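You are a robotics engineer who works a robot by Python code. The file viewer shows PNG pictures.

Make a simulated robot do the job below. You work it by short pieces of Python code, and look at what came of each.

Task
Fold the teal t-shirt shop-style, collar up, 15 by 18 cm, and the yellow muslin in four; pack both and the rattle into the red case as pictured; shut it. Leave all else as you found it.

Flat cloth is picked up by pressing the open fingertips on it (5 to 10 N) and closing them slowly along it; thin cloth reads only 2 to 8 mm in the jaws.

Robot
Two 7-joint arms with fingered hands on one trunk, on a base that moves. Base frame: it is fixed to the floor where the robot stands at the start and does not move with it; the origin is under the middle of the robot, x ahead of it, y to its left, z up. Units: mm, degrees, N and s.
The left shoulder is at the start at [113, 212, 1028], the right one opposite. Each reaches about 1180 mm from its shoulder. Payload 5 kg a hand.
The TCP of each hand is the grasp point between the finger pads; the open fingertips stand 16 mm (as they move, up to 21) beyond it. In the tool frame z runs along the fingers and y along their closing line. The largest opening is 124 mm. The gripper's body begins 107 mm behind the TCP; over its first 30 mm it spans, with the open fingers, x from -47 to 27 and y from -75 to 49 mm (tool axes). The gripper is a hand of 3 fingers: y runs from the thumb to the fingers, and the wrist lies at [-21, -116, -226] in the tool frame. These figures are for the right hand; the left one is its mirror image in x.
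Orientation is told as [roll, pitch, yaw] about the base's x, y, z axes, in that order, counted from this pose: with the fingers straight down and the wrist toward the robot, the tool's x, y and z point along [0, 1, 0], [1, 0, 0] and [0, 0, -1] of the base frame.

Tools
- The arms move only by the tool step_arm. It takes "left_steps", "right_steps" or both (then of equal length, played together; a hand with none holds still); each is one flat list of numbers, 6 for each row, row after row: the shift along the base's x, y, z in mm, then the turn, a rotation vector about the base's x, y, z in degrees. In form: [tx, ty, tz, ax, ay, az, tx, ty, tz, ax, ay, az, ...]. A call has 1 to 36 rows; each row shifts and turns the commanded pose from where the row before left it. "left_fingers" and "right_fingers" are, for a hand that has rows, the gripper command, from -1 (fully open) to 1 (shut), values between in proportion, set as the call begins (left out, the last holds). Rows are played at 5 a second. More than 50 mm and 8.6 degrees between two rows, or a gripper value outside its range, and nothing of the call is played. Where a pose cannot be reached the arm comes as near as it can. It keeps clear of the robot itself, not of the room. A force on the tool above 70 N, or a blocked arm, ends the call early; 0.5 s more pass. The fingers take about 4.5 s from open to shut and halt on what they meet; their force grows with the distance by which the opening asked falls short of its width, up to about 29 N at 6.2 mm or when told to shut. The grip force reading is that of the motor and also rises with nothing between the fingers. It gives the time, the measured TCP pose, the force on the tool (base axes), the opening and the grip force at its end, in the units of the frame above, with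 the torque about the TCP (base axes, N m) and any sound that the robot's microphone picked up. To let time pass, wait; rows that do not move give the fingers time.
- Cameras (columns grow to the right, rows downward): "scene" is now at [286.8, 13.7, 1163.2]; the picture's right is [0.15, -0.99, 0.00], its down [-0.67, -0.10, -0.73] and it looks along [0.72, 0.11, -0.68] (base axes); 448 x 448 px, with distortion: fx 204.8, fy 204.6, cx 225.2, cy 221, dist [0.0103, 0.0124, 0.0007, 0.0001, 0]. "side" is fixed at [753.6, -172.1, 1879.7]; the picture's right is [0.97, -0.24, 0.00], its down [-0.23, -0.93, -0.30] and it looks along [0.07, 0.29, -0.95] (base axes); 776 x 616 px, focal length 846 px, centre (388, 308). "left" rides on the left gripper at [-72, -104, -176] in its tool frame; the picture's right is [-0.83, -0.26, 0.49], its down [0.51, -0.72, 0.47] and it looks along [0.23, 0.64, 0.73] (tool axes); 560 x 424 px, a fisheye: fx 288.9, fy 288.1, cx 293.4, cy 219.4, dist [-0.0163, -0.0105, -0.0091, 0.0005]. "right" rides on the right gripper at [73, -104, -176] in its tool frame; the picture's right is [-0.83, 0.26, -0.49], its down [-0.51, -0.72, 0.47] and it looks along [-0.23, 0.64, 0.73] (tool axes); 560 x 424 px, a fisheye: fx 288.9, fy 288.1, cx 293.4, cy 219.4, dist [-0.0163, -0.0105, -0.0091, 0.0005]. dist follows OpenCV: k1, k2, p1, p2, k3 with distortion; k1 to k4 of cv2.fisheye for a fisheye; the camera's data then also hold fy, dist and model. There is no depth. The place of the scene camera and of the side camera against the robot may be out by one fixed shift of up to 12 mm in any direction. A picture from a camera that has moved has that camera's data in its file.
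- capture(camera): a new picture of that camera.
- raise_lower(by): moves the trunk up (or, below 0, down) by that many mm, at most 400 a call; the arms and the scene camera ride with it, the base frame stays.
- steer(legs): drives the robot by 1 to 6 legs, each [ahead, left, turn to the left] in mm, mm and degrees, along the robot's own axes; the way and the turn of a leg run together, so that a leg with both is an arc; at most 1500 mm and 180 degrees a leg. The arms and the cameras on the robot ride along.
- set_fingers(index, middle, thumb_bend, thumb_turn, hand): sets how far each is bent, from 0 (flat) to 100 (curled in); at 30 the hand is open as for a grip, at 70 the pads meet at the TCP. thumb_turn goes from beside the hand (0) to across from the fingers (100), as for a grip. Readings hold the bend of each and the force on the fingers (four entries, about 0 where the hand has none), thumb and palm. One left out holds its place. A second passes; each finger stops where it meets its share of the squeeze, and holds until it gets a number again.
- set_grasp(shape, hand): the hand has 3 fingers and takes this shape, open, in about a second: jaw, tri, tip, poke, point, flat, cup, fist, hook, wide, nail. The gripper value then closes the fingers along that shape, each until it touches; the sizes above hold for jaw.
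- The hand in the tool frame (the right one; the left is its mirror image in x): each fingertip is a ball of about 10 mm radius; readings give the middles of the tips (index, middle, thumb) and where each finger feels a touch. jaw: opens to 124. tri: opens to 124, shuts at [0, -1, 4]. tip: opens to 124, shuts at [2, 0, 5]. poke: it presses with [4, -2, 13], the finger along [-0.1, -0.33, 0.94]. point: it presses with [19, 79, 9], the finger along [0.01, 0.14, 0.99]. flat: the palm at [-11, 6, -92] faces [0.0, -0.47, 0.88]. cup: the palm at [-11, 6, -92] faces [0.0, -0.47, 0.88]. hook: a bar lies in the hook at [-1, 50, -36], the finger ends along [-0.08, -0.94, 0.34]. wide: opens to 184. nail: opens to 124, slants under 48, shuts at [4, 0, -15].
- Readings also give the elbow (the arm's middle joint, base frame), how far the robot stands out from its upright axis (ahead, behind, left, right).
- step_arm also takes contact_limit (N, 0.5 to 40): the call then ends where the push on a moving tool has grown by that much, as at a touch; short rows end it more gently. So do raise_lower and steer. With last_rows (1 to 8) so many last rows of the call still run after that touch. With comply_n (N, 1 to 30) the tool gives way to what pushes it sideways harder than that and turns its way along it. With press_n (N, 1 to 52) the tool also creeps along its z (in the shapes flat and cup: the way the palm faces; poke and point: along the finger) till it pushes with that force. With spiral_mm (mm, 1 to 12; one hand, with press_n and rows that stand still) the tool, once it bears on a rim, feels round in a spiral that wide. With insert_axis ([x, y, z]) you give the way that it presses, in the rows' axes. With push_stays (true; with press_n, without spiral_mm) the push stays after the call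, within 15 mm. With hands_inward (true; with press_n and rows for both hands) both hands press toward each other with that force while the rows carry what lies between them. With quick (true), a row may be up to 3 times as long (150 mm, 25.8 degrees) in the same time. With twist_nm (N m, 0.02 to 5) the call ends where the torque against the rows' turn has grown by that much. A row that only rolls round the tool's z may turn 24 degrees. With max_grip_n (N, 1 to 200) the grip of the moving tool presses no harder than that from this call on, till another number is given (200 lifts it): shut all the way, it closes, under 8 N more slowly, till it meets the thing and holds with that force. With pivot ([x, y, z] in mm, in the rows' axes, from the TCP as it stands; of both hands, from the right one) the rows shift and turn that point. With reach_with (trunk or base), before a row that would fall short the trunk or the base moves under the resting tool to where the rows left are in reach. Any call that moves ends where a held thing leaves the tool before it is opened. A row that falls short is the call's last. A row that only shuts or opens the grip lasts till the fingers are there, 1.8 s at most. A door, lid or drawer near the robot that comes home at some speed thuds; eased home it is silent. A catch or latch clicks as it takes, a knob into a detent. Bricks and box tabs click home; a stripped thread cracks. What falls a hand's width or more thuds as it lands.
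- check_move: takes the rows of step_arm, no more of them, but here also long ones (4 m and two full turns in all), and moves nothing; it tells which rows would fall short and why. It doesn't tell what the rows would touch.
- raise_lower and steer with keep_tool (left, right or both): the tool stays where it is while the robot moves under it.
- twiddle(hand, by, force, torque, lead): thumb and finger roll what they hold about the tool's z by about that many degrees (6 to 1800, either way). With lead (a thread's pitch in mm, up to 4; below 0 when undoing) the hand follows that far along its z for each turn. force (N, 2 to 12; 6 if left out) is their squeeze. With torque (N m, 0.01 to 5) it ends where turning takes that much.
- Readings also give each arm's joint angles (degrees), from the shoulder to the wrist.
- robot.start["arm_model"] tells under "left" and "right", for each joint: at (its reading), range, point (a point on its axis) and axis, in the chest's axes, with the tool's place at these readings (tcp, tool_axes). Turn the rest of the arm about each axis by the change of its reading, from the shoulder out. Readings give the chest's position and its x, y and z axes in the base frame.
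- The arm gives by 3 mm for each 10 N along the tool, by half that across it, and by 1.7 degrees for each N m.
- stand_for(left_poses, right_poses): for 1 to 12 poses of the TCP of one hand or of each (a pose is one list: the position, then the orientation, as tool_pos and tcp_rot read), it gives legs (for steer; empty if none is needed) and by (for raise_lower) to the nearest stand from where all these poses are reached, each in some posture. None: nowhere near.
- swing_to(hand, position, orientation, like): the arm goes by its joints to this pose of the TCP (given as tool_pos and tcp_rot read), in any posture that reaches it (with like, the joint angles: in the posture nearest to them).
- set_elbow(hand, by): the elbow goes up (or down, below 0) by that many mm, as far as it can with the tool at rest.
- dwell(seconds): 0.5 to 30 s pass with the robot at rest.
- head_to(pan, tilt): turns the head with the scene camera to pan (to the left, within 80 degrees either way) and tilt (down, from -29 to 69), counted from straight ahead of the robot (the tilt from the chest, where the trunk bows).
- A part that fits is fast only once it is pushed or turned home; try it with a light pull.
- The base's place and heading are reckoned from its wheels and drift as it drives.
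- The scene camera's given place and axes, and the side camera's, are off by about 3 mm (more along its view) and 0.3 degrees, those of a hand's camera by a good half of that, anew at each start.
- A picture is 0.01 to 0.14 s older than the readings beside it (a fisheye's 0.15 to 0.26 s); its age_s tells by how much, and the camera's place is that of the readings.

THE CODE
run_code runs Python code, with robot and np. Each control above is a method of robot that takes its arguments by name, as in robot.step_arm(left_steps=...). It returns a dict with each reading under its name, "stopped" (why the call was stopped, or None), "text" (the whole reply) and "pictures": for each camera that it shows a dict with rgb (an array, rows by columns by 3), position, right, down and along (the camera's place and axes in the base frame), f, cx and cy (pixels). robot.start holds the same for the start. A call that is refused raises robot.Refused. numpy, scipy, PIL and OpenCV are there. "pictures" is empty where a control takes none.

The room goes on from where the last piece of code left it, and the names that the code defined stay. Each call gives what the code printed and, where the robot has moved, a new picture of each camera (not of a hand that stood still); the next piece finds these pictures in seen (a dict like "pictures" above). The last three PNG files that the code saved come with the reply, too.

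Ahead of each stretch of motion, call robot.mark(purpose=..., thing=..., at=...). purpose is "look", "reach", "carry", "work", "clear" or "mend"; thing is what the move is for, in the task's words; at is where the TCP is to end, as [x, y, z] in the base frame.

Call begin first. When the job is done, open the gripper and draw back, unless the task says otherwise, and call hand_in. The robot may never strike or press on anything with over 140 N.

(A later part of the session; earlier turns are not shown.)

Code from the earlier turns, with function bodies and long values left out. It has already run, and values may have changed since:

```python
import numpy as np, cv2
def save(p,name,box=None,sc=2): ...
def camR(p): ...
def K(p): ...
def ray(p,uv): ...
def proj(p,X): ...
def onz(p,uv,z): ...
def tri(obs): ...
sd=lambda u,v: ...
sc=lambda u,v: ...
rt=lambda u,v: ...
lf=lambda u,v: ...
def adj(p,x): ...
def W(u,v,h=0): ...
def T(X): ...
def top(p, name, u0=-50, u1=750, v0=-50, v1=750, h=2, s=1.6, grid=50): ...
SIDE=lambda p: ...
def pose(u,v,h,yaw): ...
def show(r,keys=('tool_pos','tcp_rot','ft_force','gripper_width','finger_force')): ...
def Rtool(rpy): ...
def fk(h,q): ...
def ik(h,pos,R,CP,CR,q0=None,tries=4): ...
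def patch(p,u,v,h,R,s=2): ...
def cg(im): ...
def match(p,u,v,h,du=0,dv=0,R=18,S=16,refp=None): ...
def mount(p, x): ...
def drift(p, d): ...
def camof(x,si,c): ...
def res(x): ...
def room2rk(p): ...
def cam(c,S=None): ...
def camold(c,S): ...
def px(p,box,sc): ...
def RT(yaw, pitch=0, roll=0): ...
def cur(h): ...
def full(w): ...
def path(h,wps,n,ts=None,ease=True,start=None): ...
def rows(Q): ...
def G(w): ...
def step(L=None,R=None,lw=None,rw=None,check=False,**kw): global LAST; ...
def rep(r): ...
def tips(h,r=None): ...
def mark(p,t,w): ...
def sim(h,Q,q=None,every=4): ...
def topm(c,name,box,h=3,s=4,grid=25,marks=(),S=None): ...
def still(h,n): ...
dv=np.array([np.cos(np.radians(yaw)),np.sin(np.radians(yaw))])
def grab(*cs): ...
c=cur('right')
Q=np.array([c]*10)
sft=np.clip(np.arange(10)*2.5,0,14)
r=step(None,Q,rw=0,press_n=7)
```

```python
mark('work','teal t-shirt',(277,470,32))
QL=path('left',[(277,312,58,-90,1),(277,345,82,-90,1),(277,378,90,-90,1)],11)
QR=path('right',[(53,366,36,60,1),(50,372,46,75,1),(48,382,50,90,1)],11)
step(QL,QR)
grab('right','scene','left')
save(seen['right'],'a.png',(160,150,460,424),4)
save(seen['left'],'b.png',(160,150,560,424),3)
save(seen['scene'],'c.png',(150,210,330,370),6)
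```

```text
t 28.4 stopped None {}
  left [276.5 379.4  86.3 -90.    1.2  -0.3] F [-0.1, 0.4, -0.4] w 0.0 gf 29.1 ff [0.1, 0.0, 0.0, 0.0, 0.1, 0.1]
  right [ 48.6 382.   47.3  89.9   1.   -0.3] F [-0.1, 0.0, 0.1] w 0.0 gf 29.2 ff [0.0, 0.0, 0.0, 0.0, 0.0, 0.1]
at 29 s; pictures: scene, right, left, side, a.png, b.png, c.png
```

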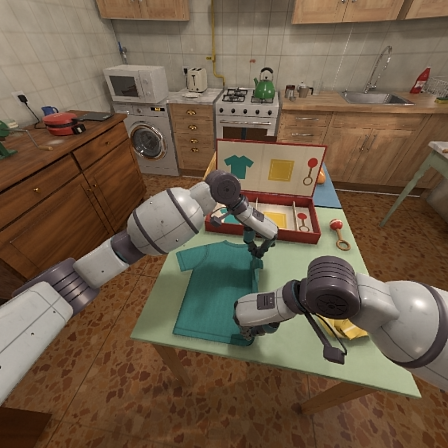

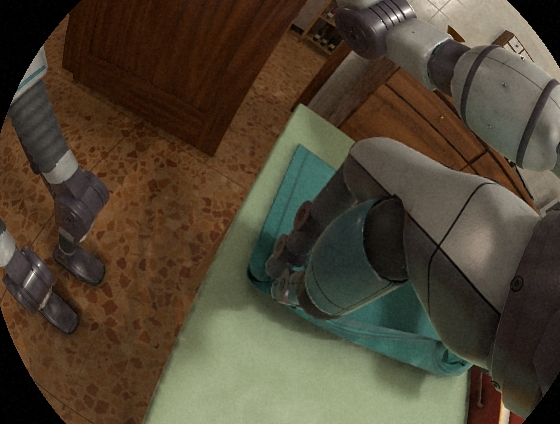

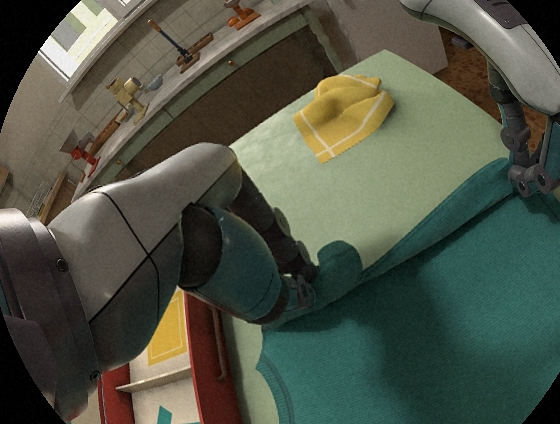

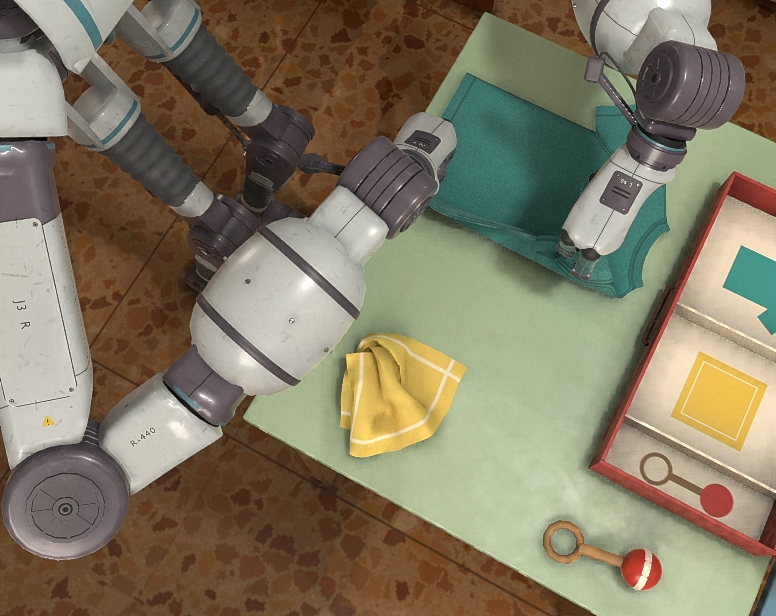

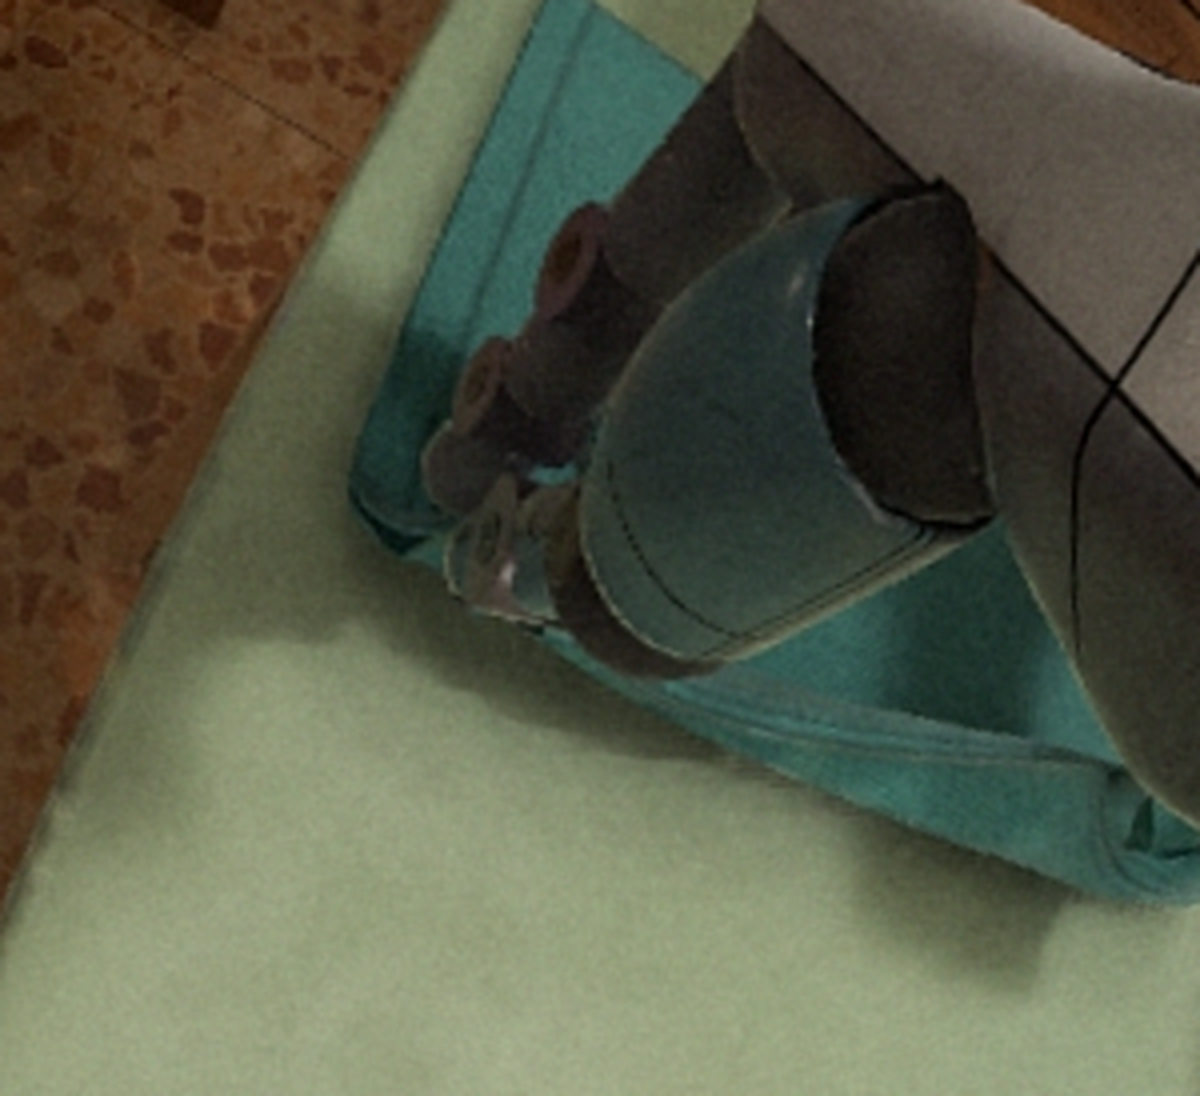

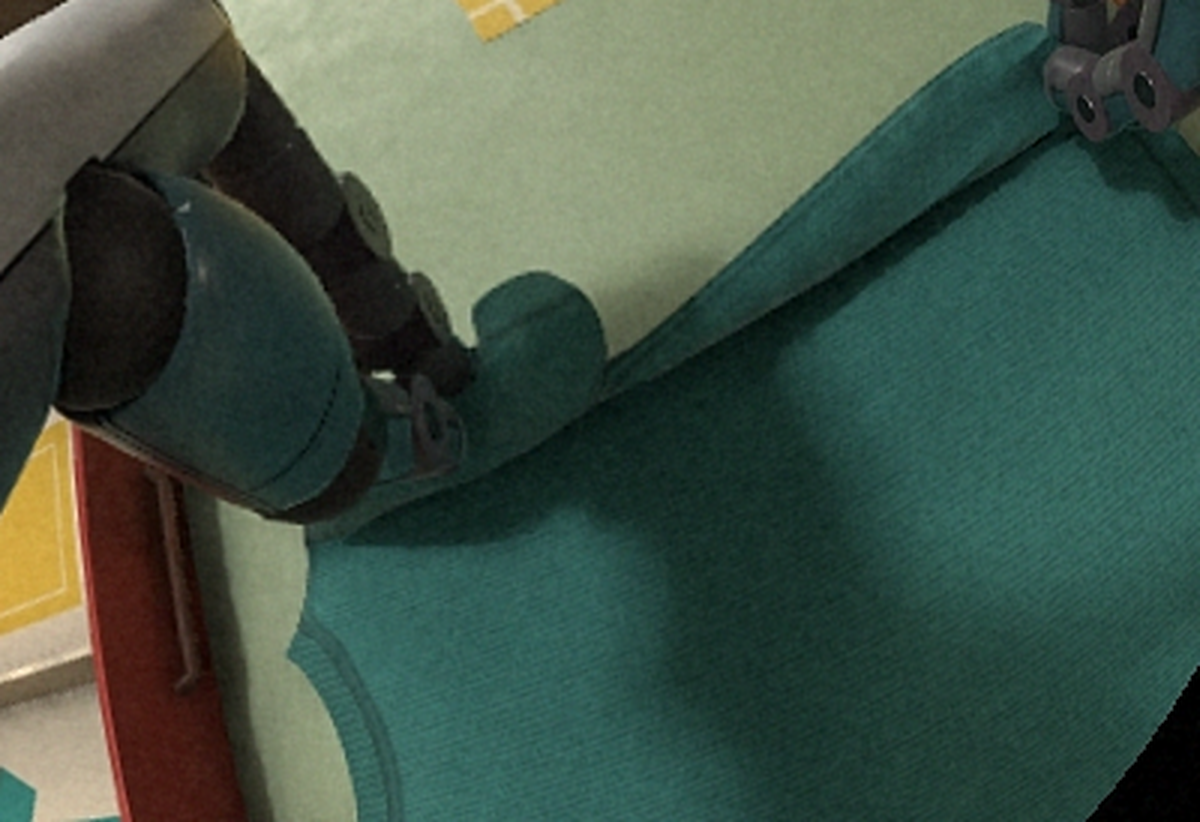

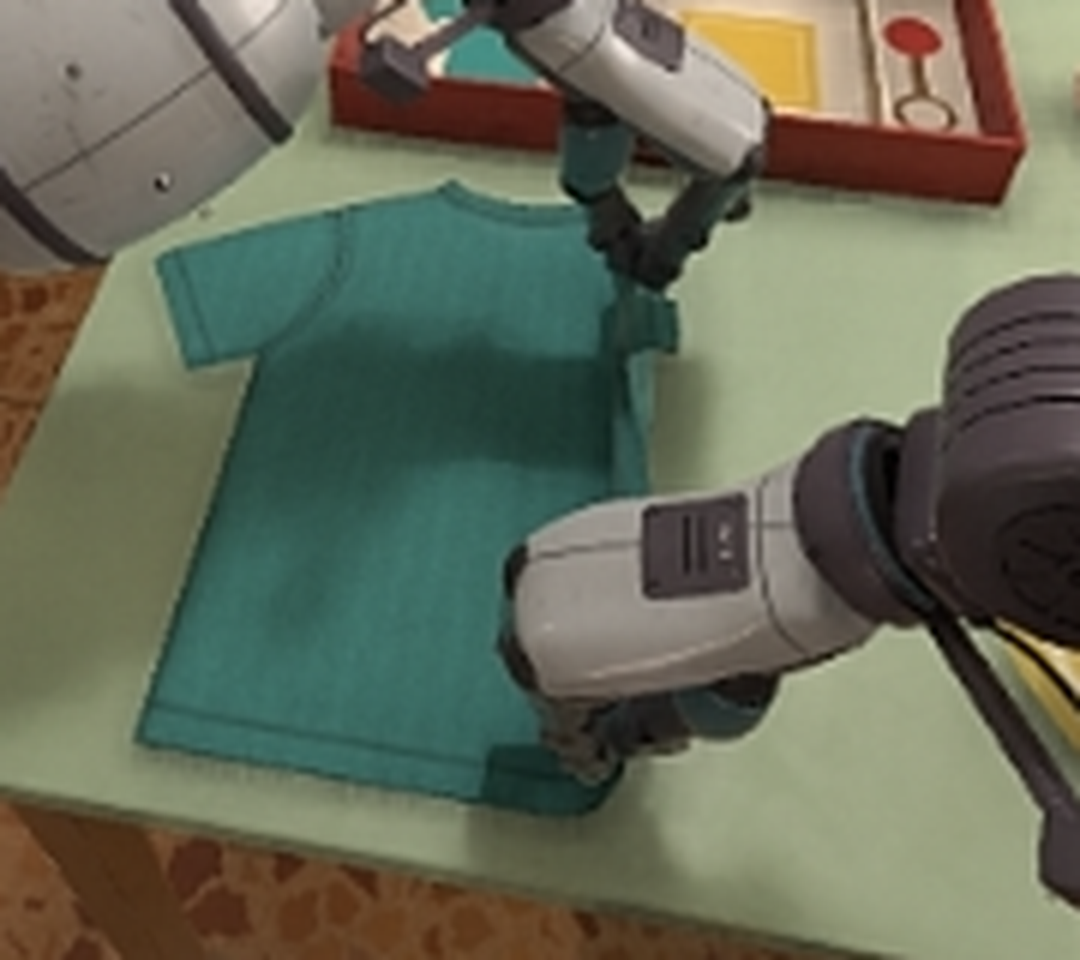

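```python
topm('side','a.png',(-30,420,200,720),h=5,s=2.4,grid=50)
topm('scene','b.png',(-30,420,200,720),h=5,s=2.4,grid=50)
QL=path('left',[(277,415,78,-90,14),(277,448,52,-90,28)],10)
QR=path('right',[(46,398,46,102,-12),(45,414,38,112,-28)],10)
step(QL,QR,check=True); sim('left',QL,every=5); sim('right',QR,every=5)
```

```text
left_steps 10 9.6 3.4
right_steps 10 4.2 4.6
every row is in reach
left [276.5 379.4  86.3 -90. ] err 0.0 [ 72.  28. -49. 102.  77. -79. -35.] elbow [ 19.  816.4 176.1]
left [277.  416.8  77.3 -90. ] err 0.0 [ 64.  33. -41. 102.  87. -72. -48.] elbow [-35.4 853.3 149.9]
left [277. 448.  52. -90.] err 0.0 [ 55.  34. -33.  97. 100. -69. -63.] elbow [-85.9 862.6 119.1]
right [ 48.6 382.   47.3  89.9] err 0.0 [ 66.  50. -65. 135.  67. -63. -16.] elbow [ -68.5 -155.1  214.3]
right [ 46.  398.5  45.9 102.3] err 0.0 [ 75.  39. -71. 131.  68. -79. -18.] elbow [  4.7 -89.  211.7]
right [ 45. 414.  38. 112.] err 0.0 [ 81.  29. -80. 128.  64. -93. -18.] elbow [ 63.  -11.2 216.5]
at 32 s; pictures: scene, side, a.png, b.png
```

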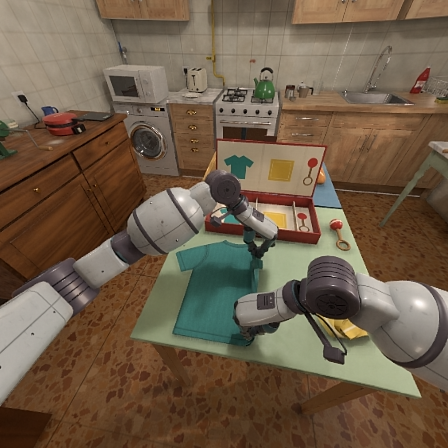

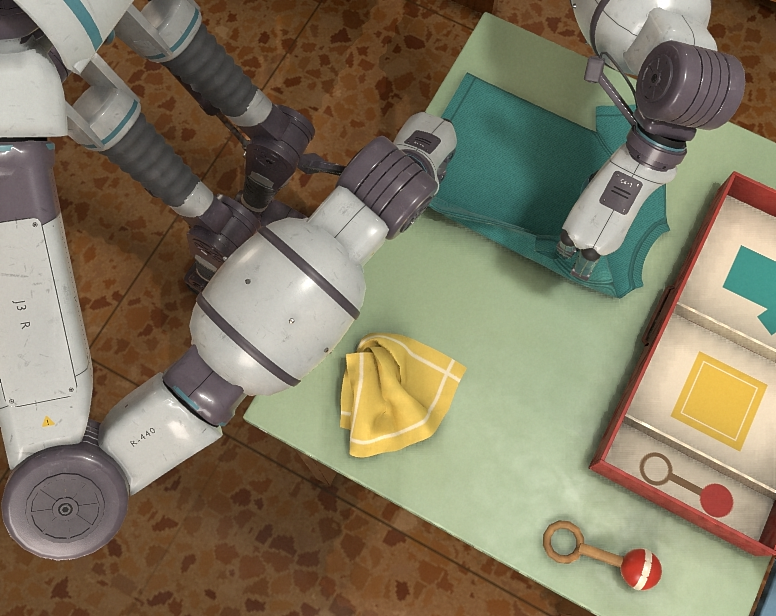

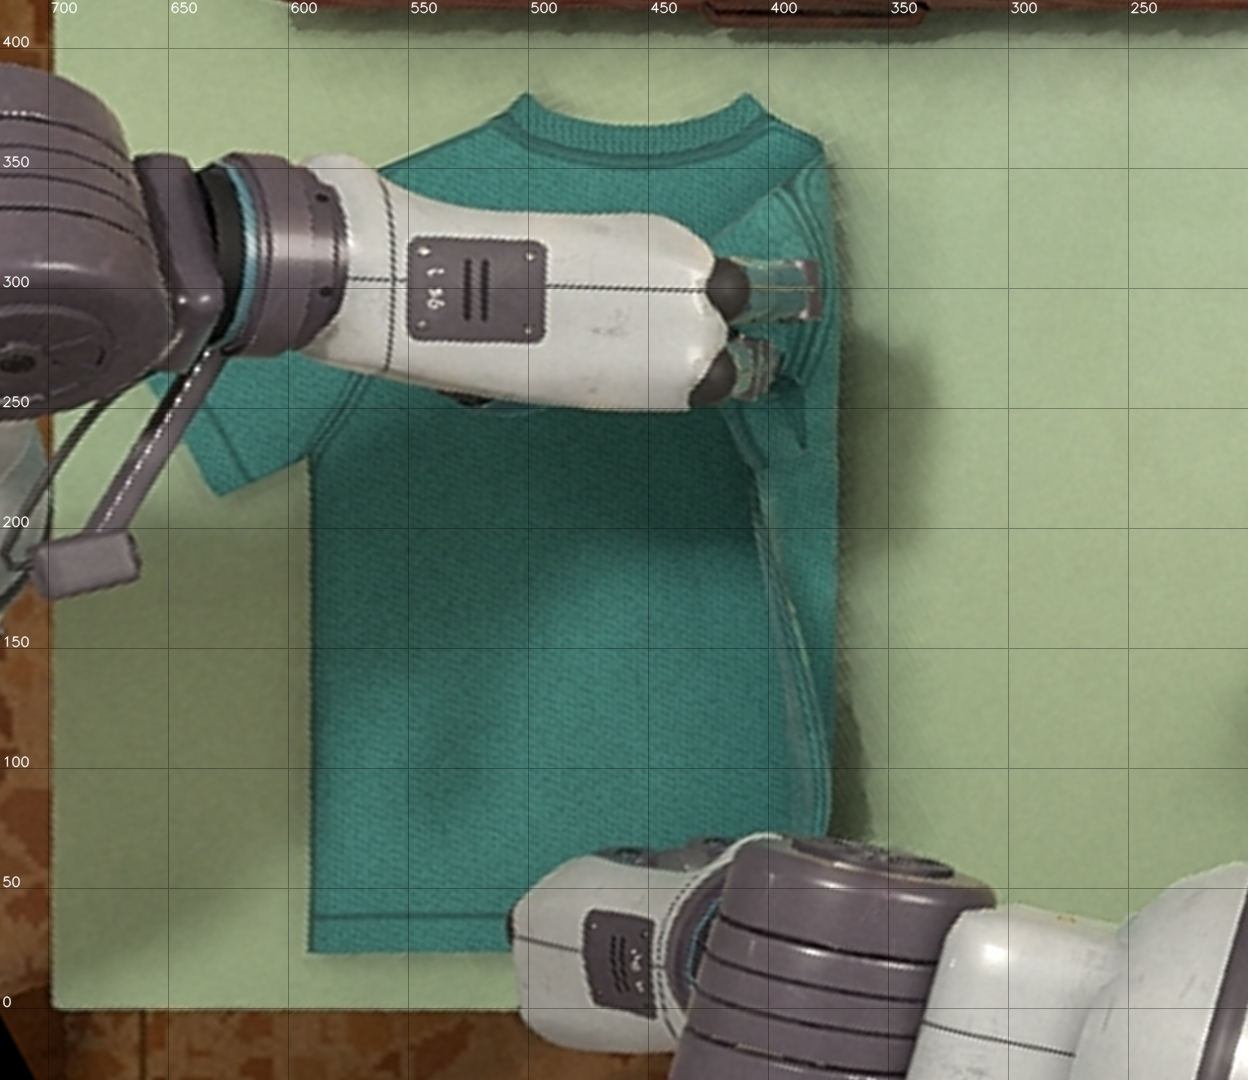

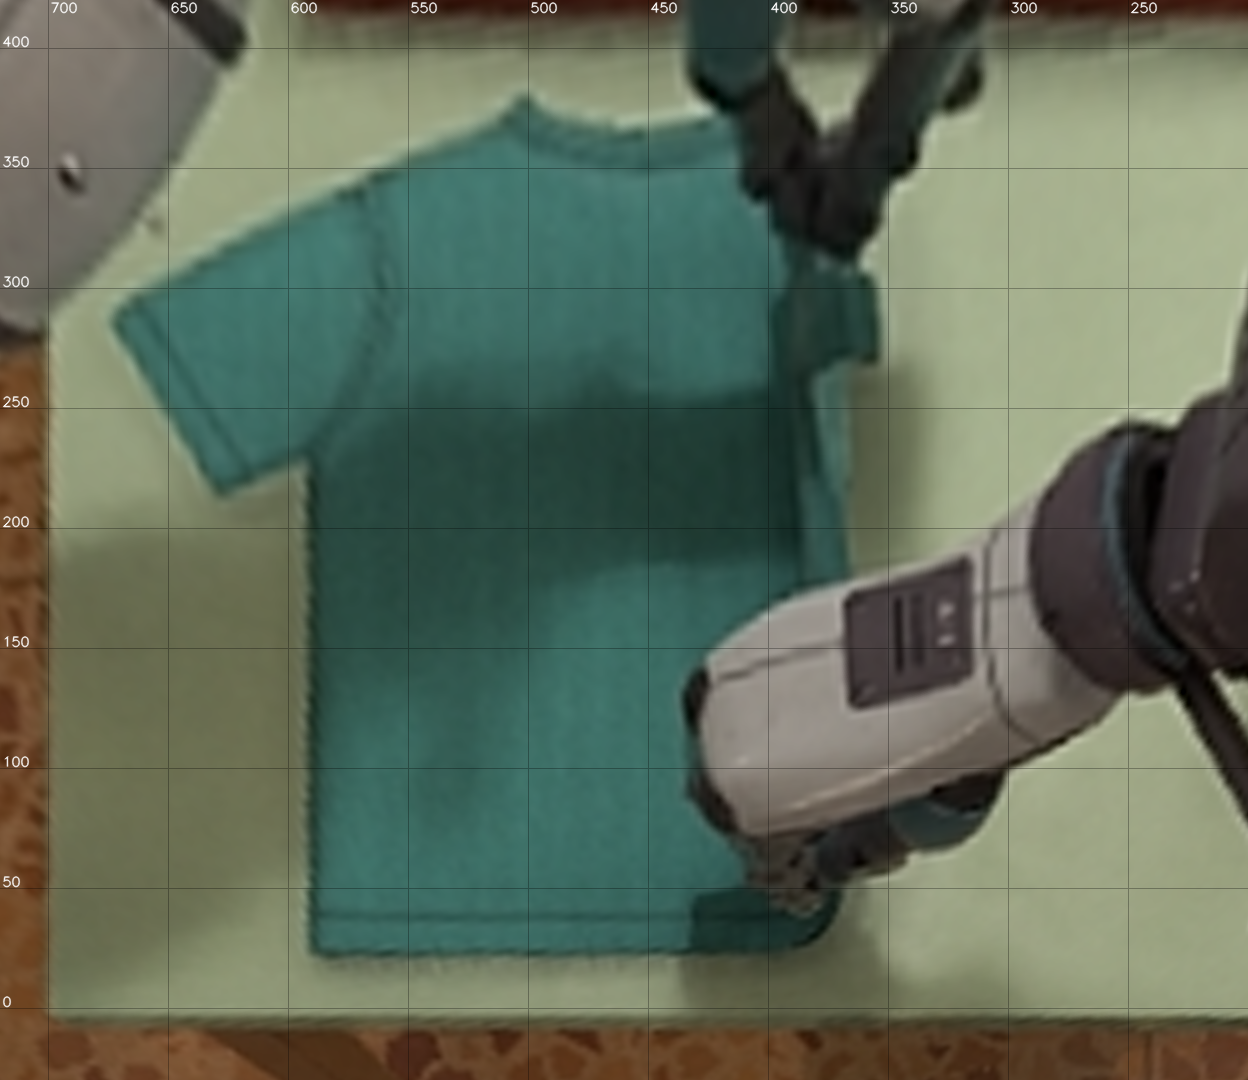

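```python
step(QL,QR)
grab('right','scene','left','side')
save(seen['right'],'a.png',(160,150,460,424),4)
save(seen['left'],'b.png',(160,150,560,424),3)
topm('side','c.png',(-30,420,250,720),h=8,s=2.4,grid=50)
```

```text
t 36.9 stopped None {}
  left [277.3 448.4  51.2 -89.8  27.7  -0.1] F [-0.3, 0.1, -0.5] w 0.0 gf 29.1 ff [0.0, 0.0, 0.1, 0.0, 0.1, 0.1]
  right [ 45.7 413.3  38.3 112.1 -28.    0.4] F [-0.1, 0.0, 0.1] w 0.0 gf 28.7 ff [0.0, 0.1, 0.0, 0.0, 0.0, 0.0]
at 38 s; pictures: scene, right, left, side, a.png, b.png, c.png
```

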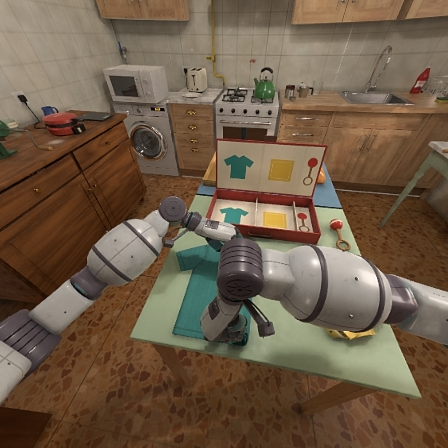

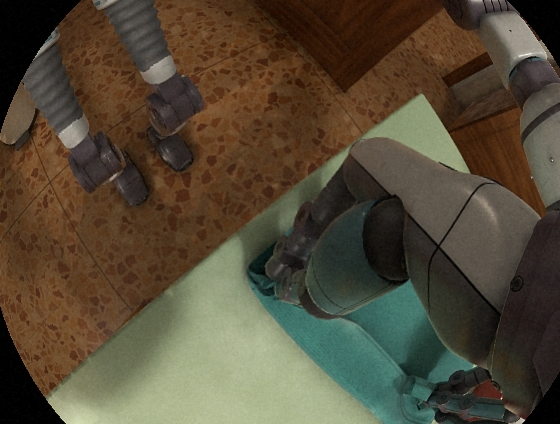

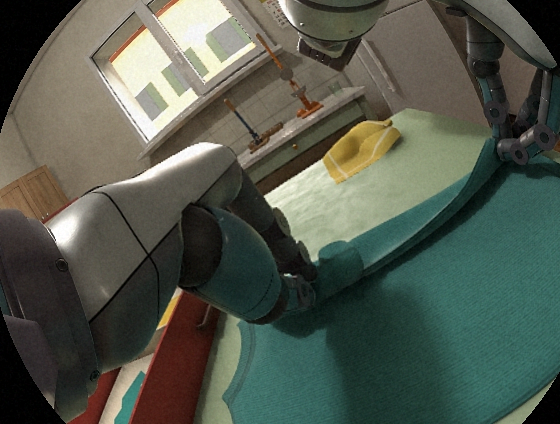

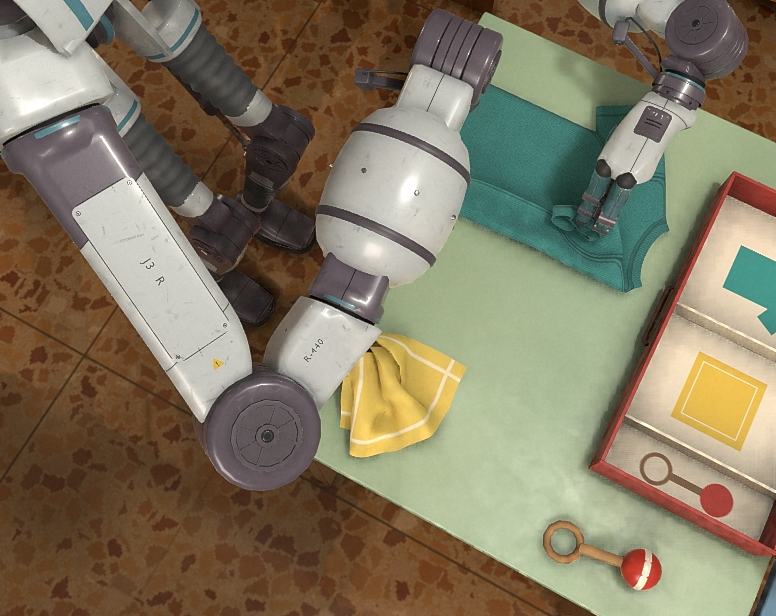

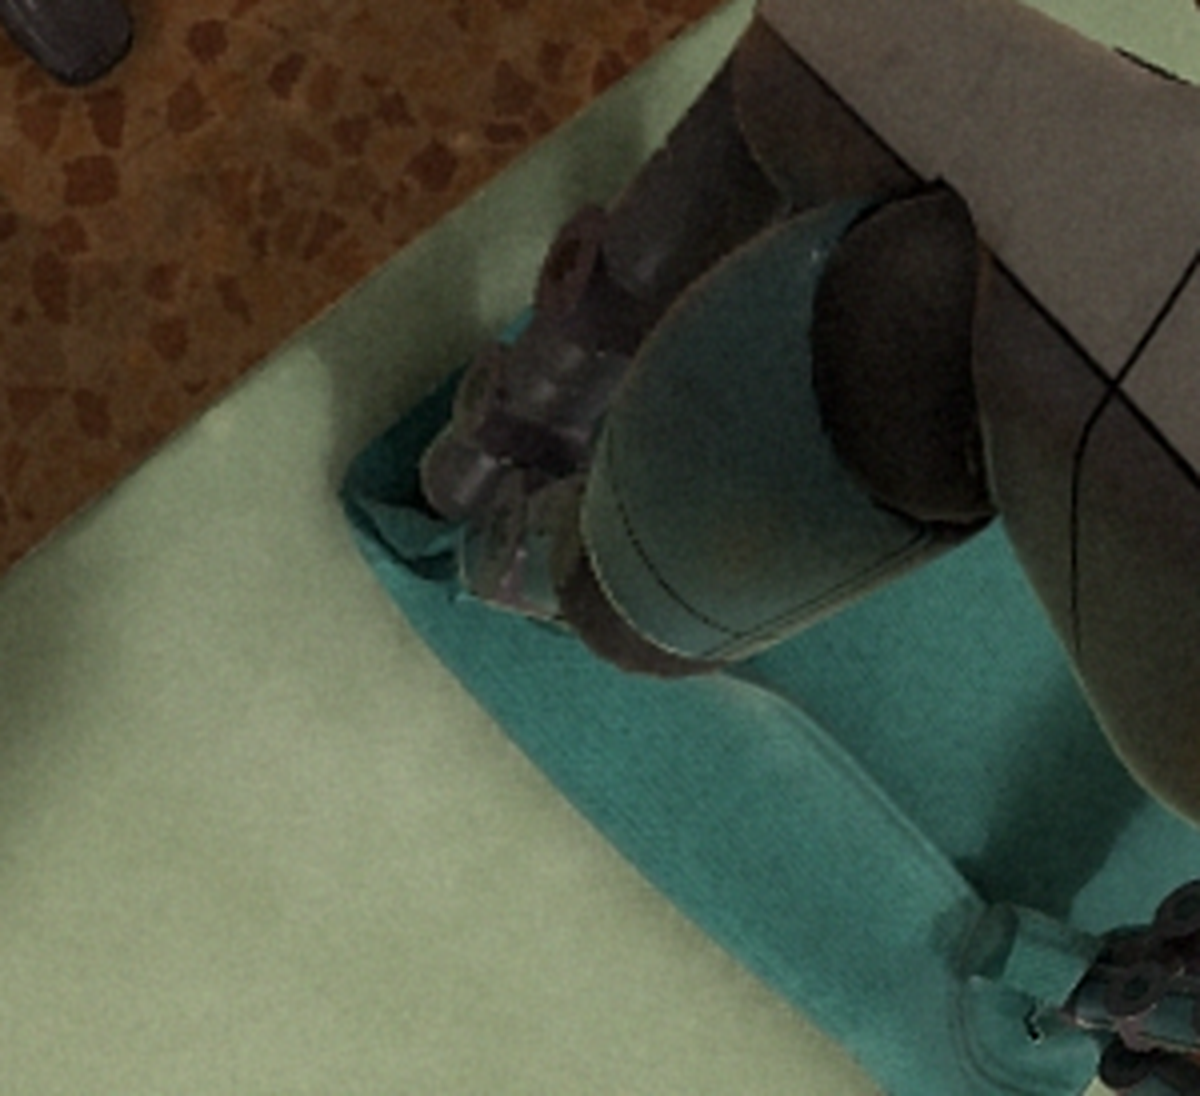

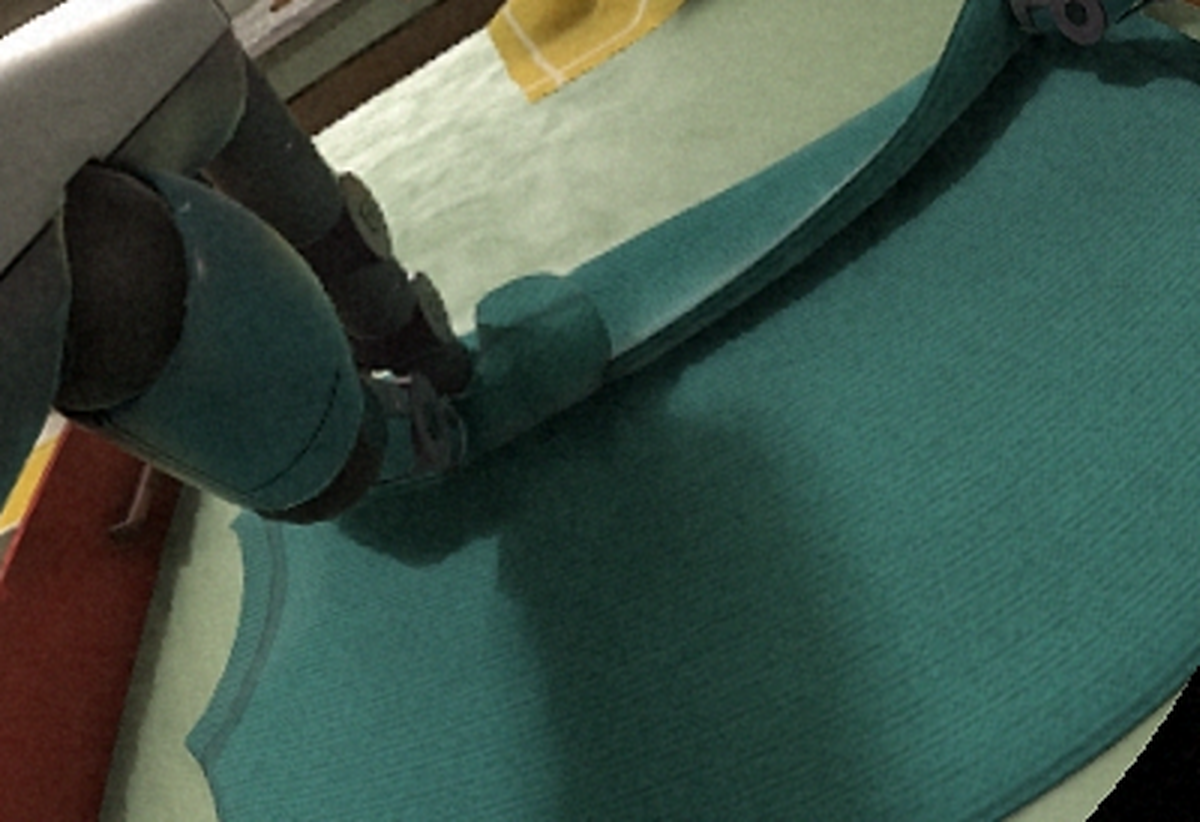

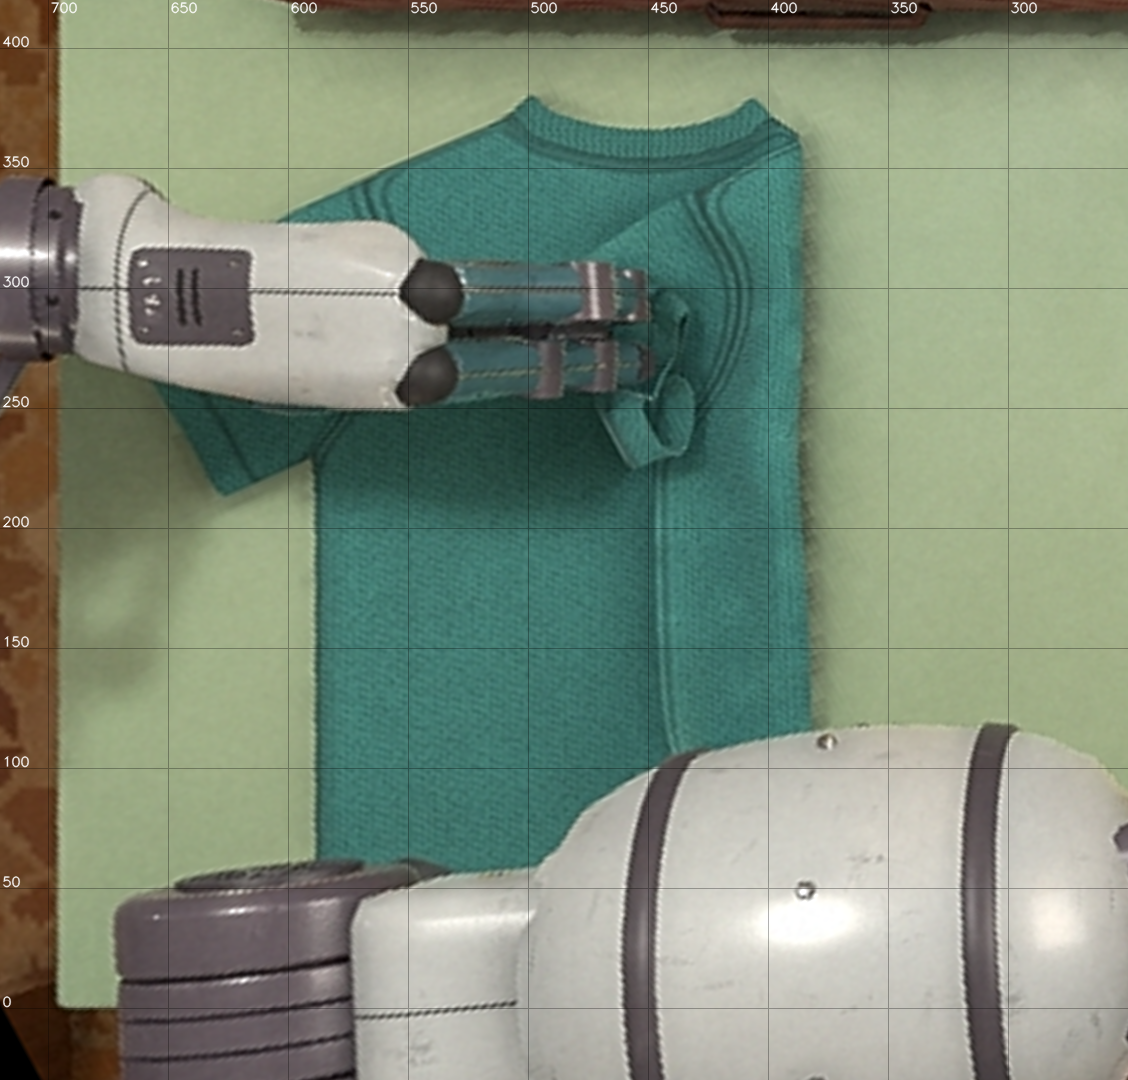

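```python
topm('right','a.png',(-30,300,280,620),h=10,s=3,grid=25)
topm('left','b.png',(-30,420,250,720),h=15,s=2.4,grid=50)
topm('scene','c.png',(-30,420,250,720),h=8,s=2.4,grid=50)
```

```text
at 38 s; pictures: a.png, b.png, c.png
```

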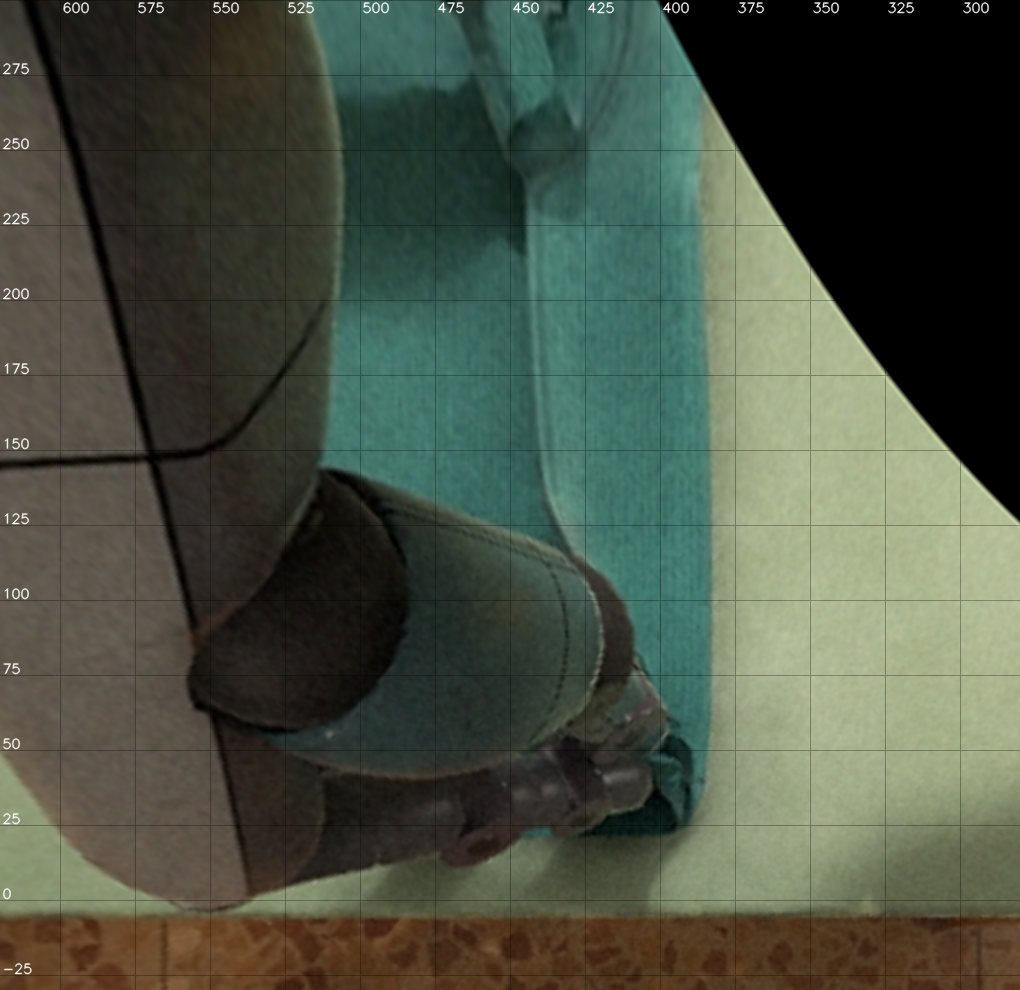

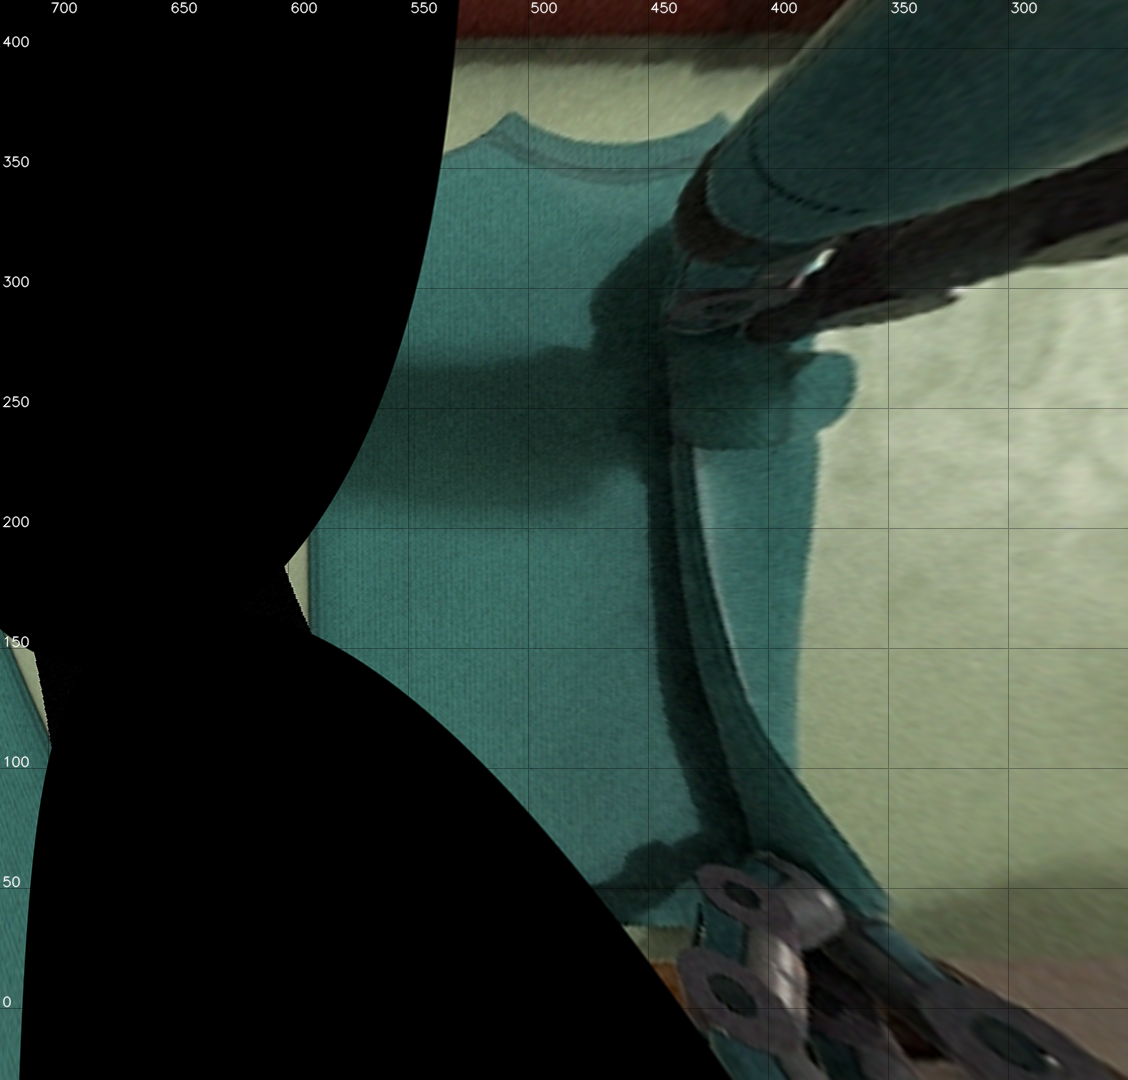

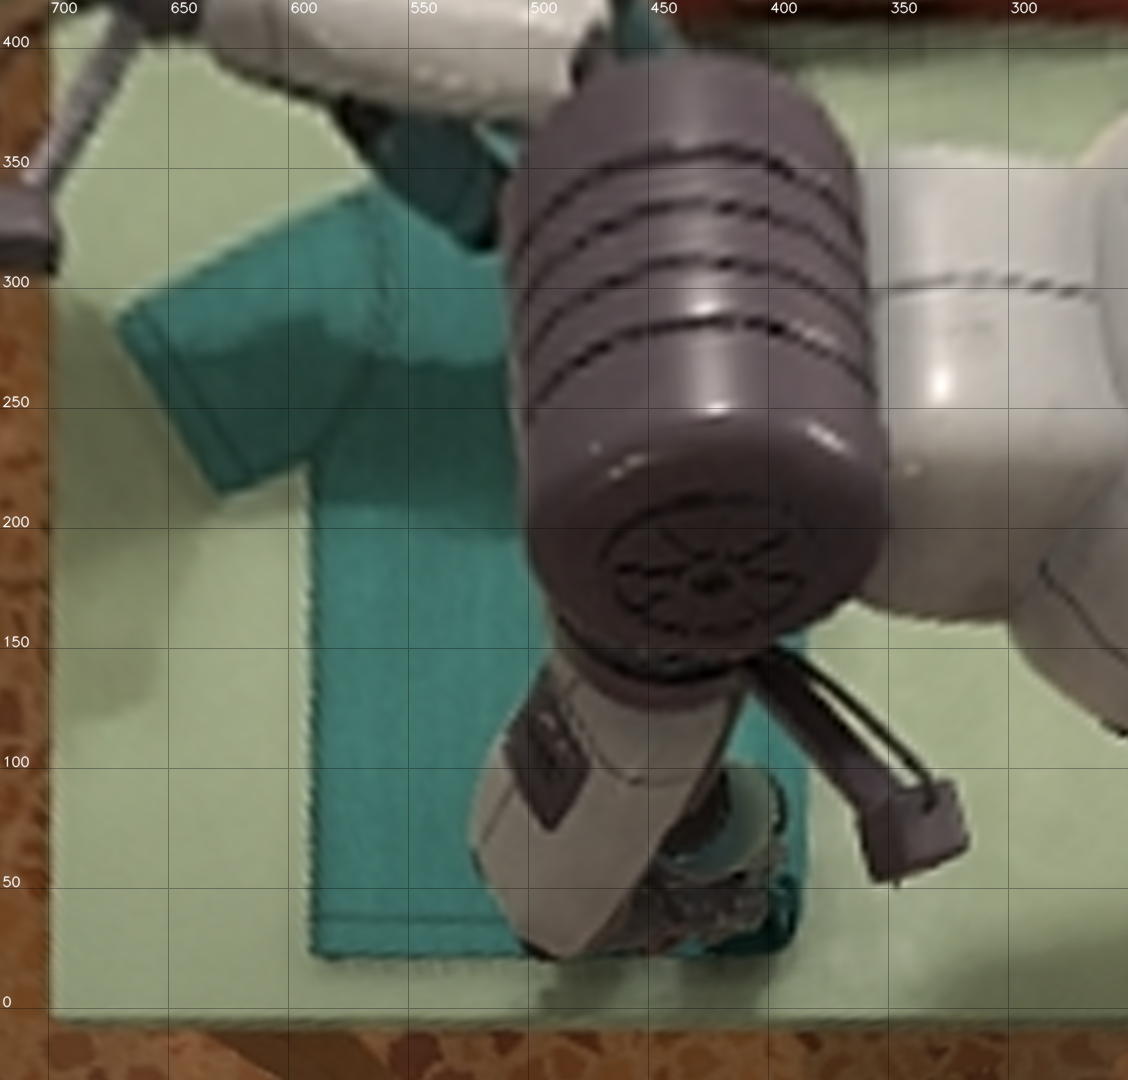

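```python
mark('clear','teal t-shirt',(277,540,85))
QL=path('left',[(277,447,45,-90,28),(277,462,45,-90,26),(277,500,58,-90,16),(277,545,85,-90,6)],16,ts=[.25,.5,.75,1],ease=False)
QR=path('right',[(45,413,34,112,-28),(44,424,35,113,-26),(44,452,50,117,-16),(46,495,80,122,-6)],16,ts=[.25,.5,.75,1],ease=False)
step(QL,QR,lw=38,rw=38)
grab('right','scene','left','side')
save(seen['right'],'a.png',(160,150,460,424),4)
save(seen['left'],'b.png',(160,150,560,424),3)
topm('side','c.png',(-30,420,250,720),h=6,s=2.4,grid=50)
```

```text
t 41.9 stopped None {}
  left [276.1 544.9  84.9 -90.2   6.1   0.2] F [-0.4, 0.0, -0.6] w 37.7 gf 0.0 ff [0.0, 0.1, 0.1, 0.0, 0.0, 0.1]
  right [ 45.4 495.7  80.1 122.2  -6.2  -0.2] F [-0.2, 0.0, -0.3] w 38.6 gf 0.1 ff [0.1, 0.0, 0.0, 0.0, 0.0, 0.1]
at 42 s; pictures: scene, right, left, side, a.png, b.png, c.png
```

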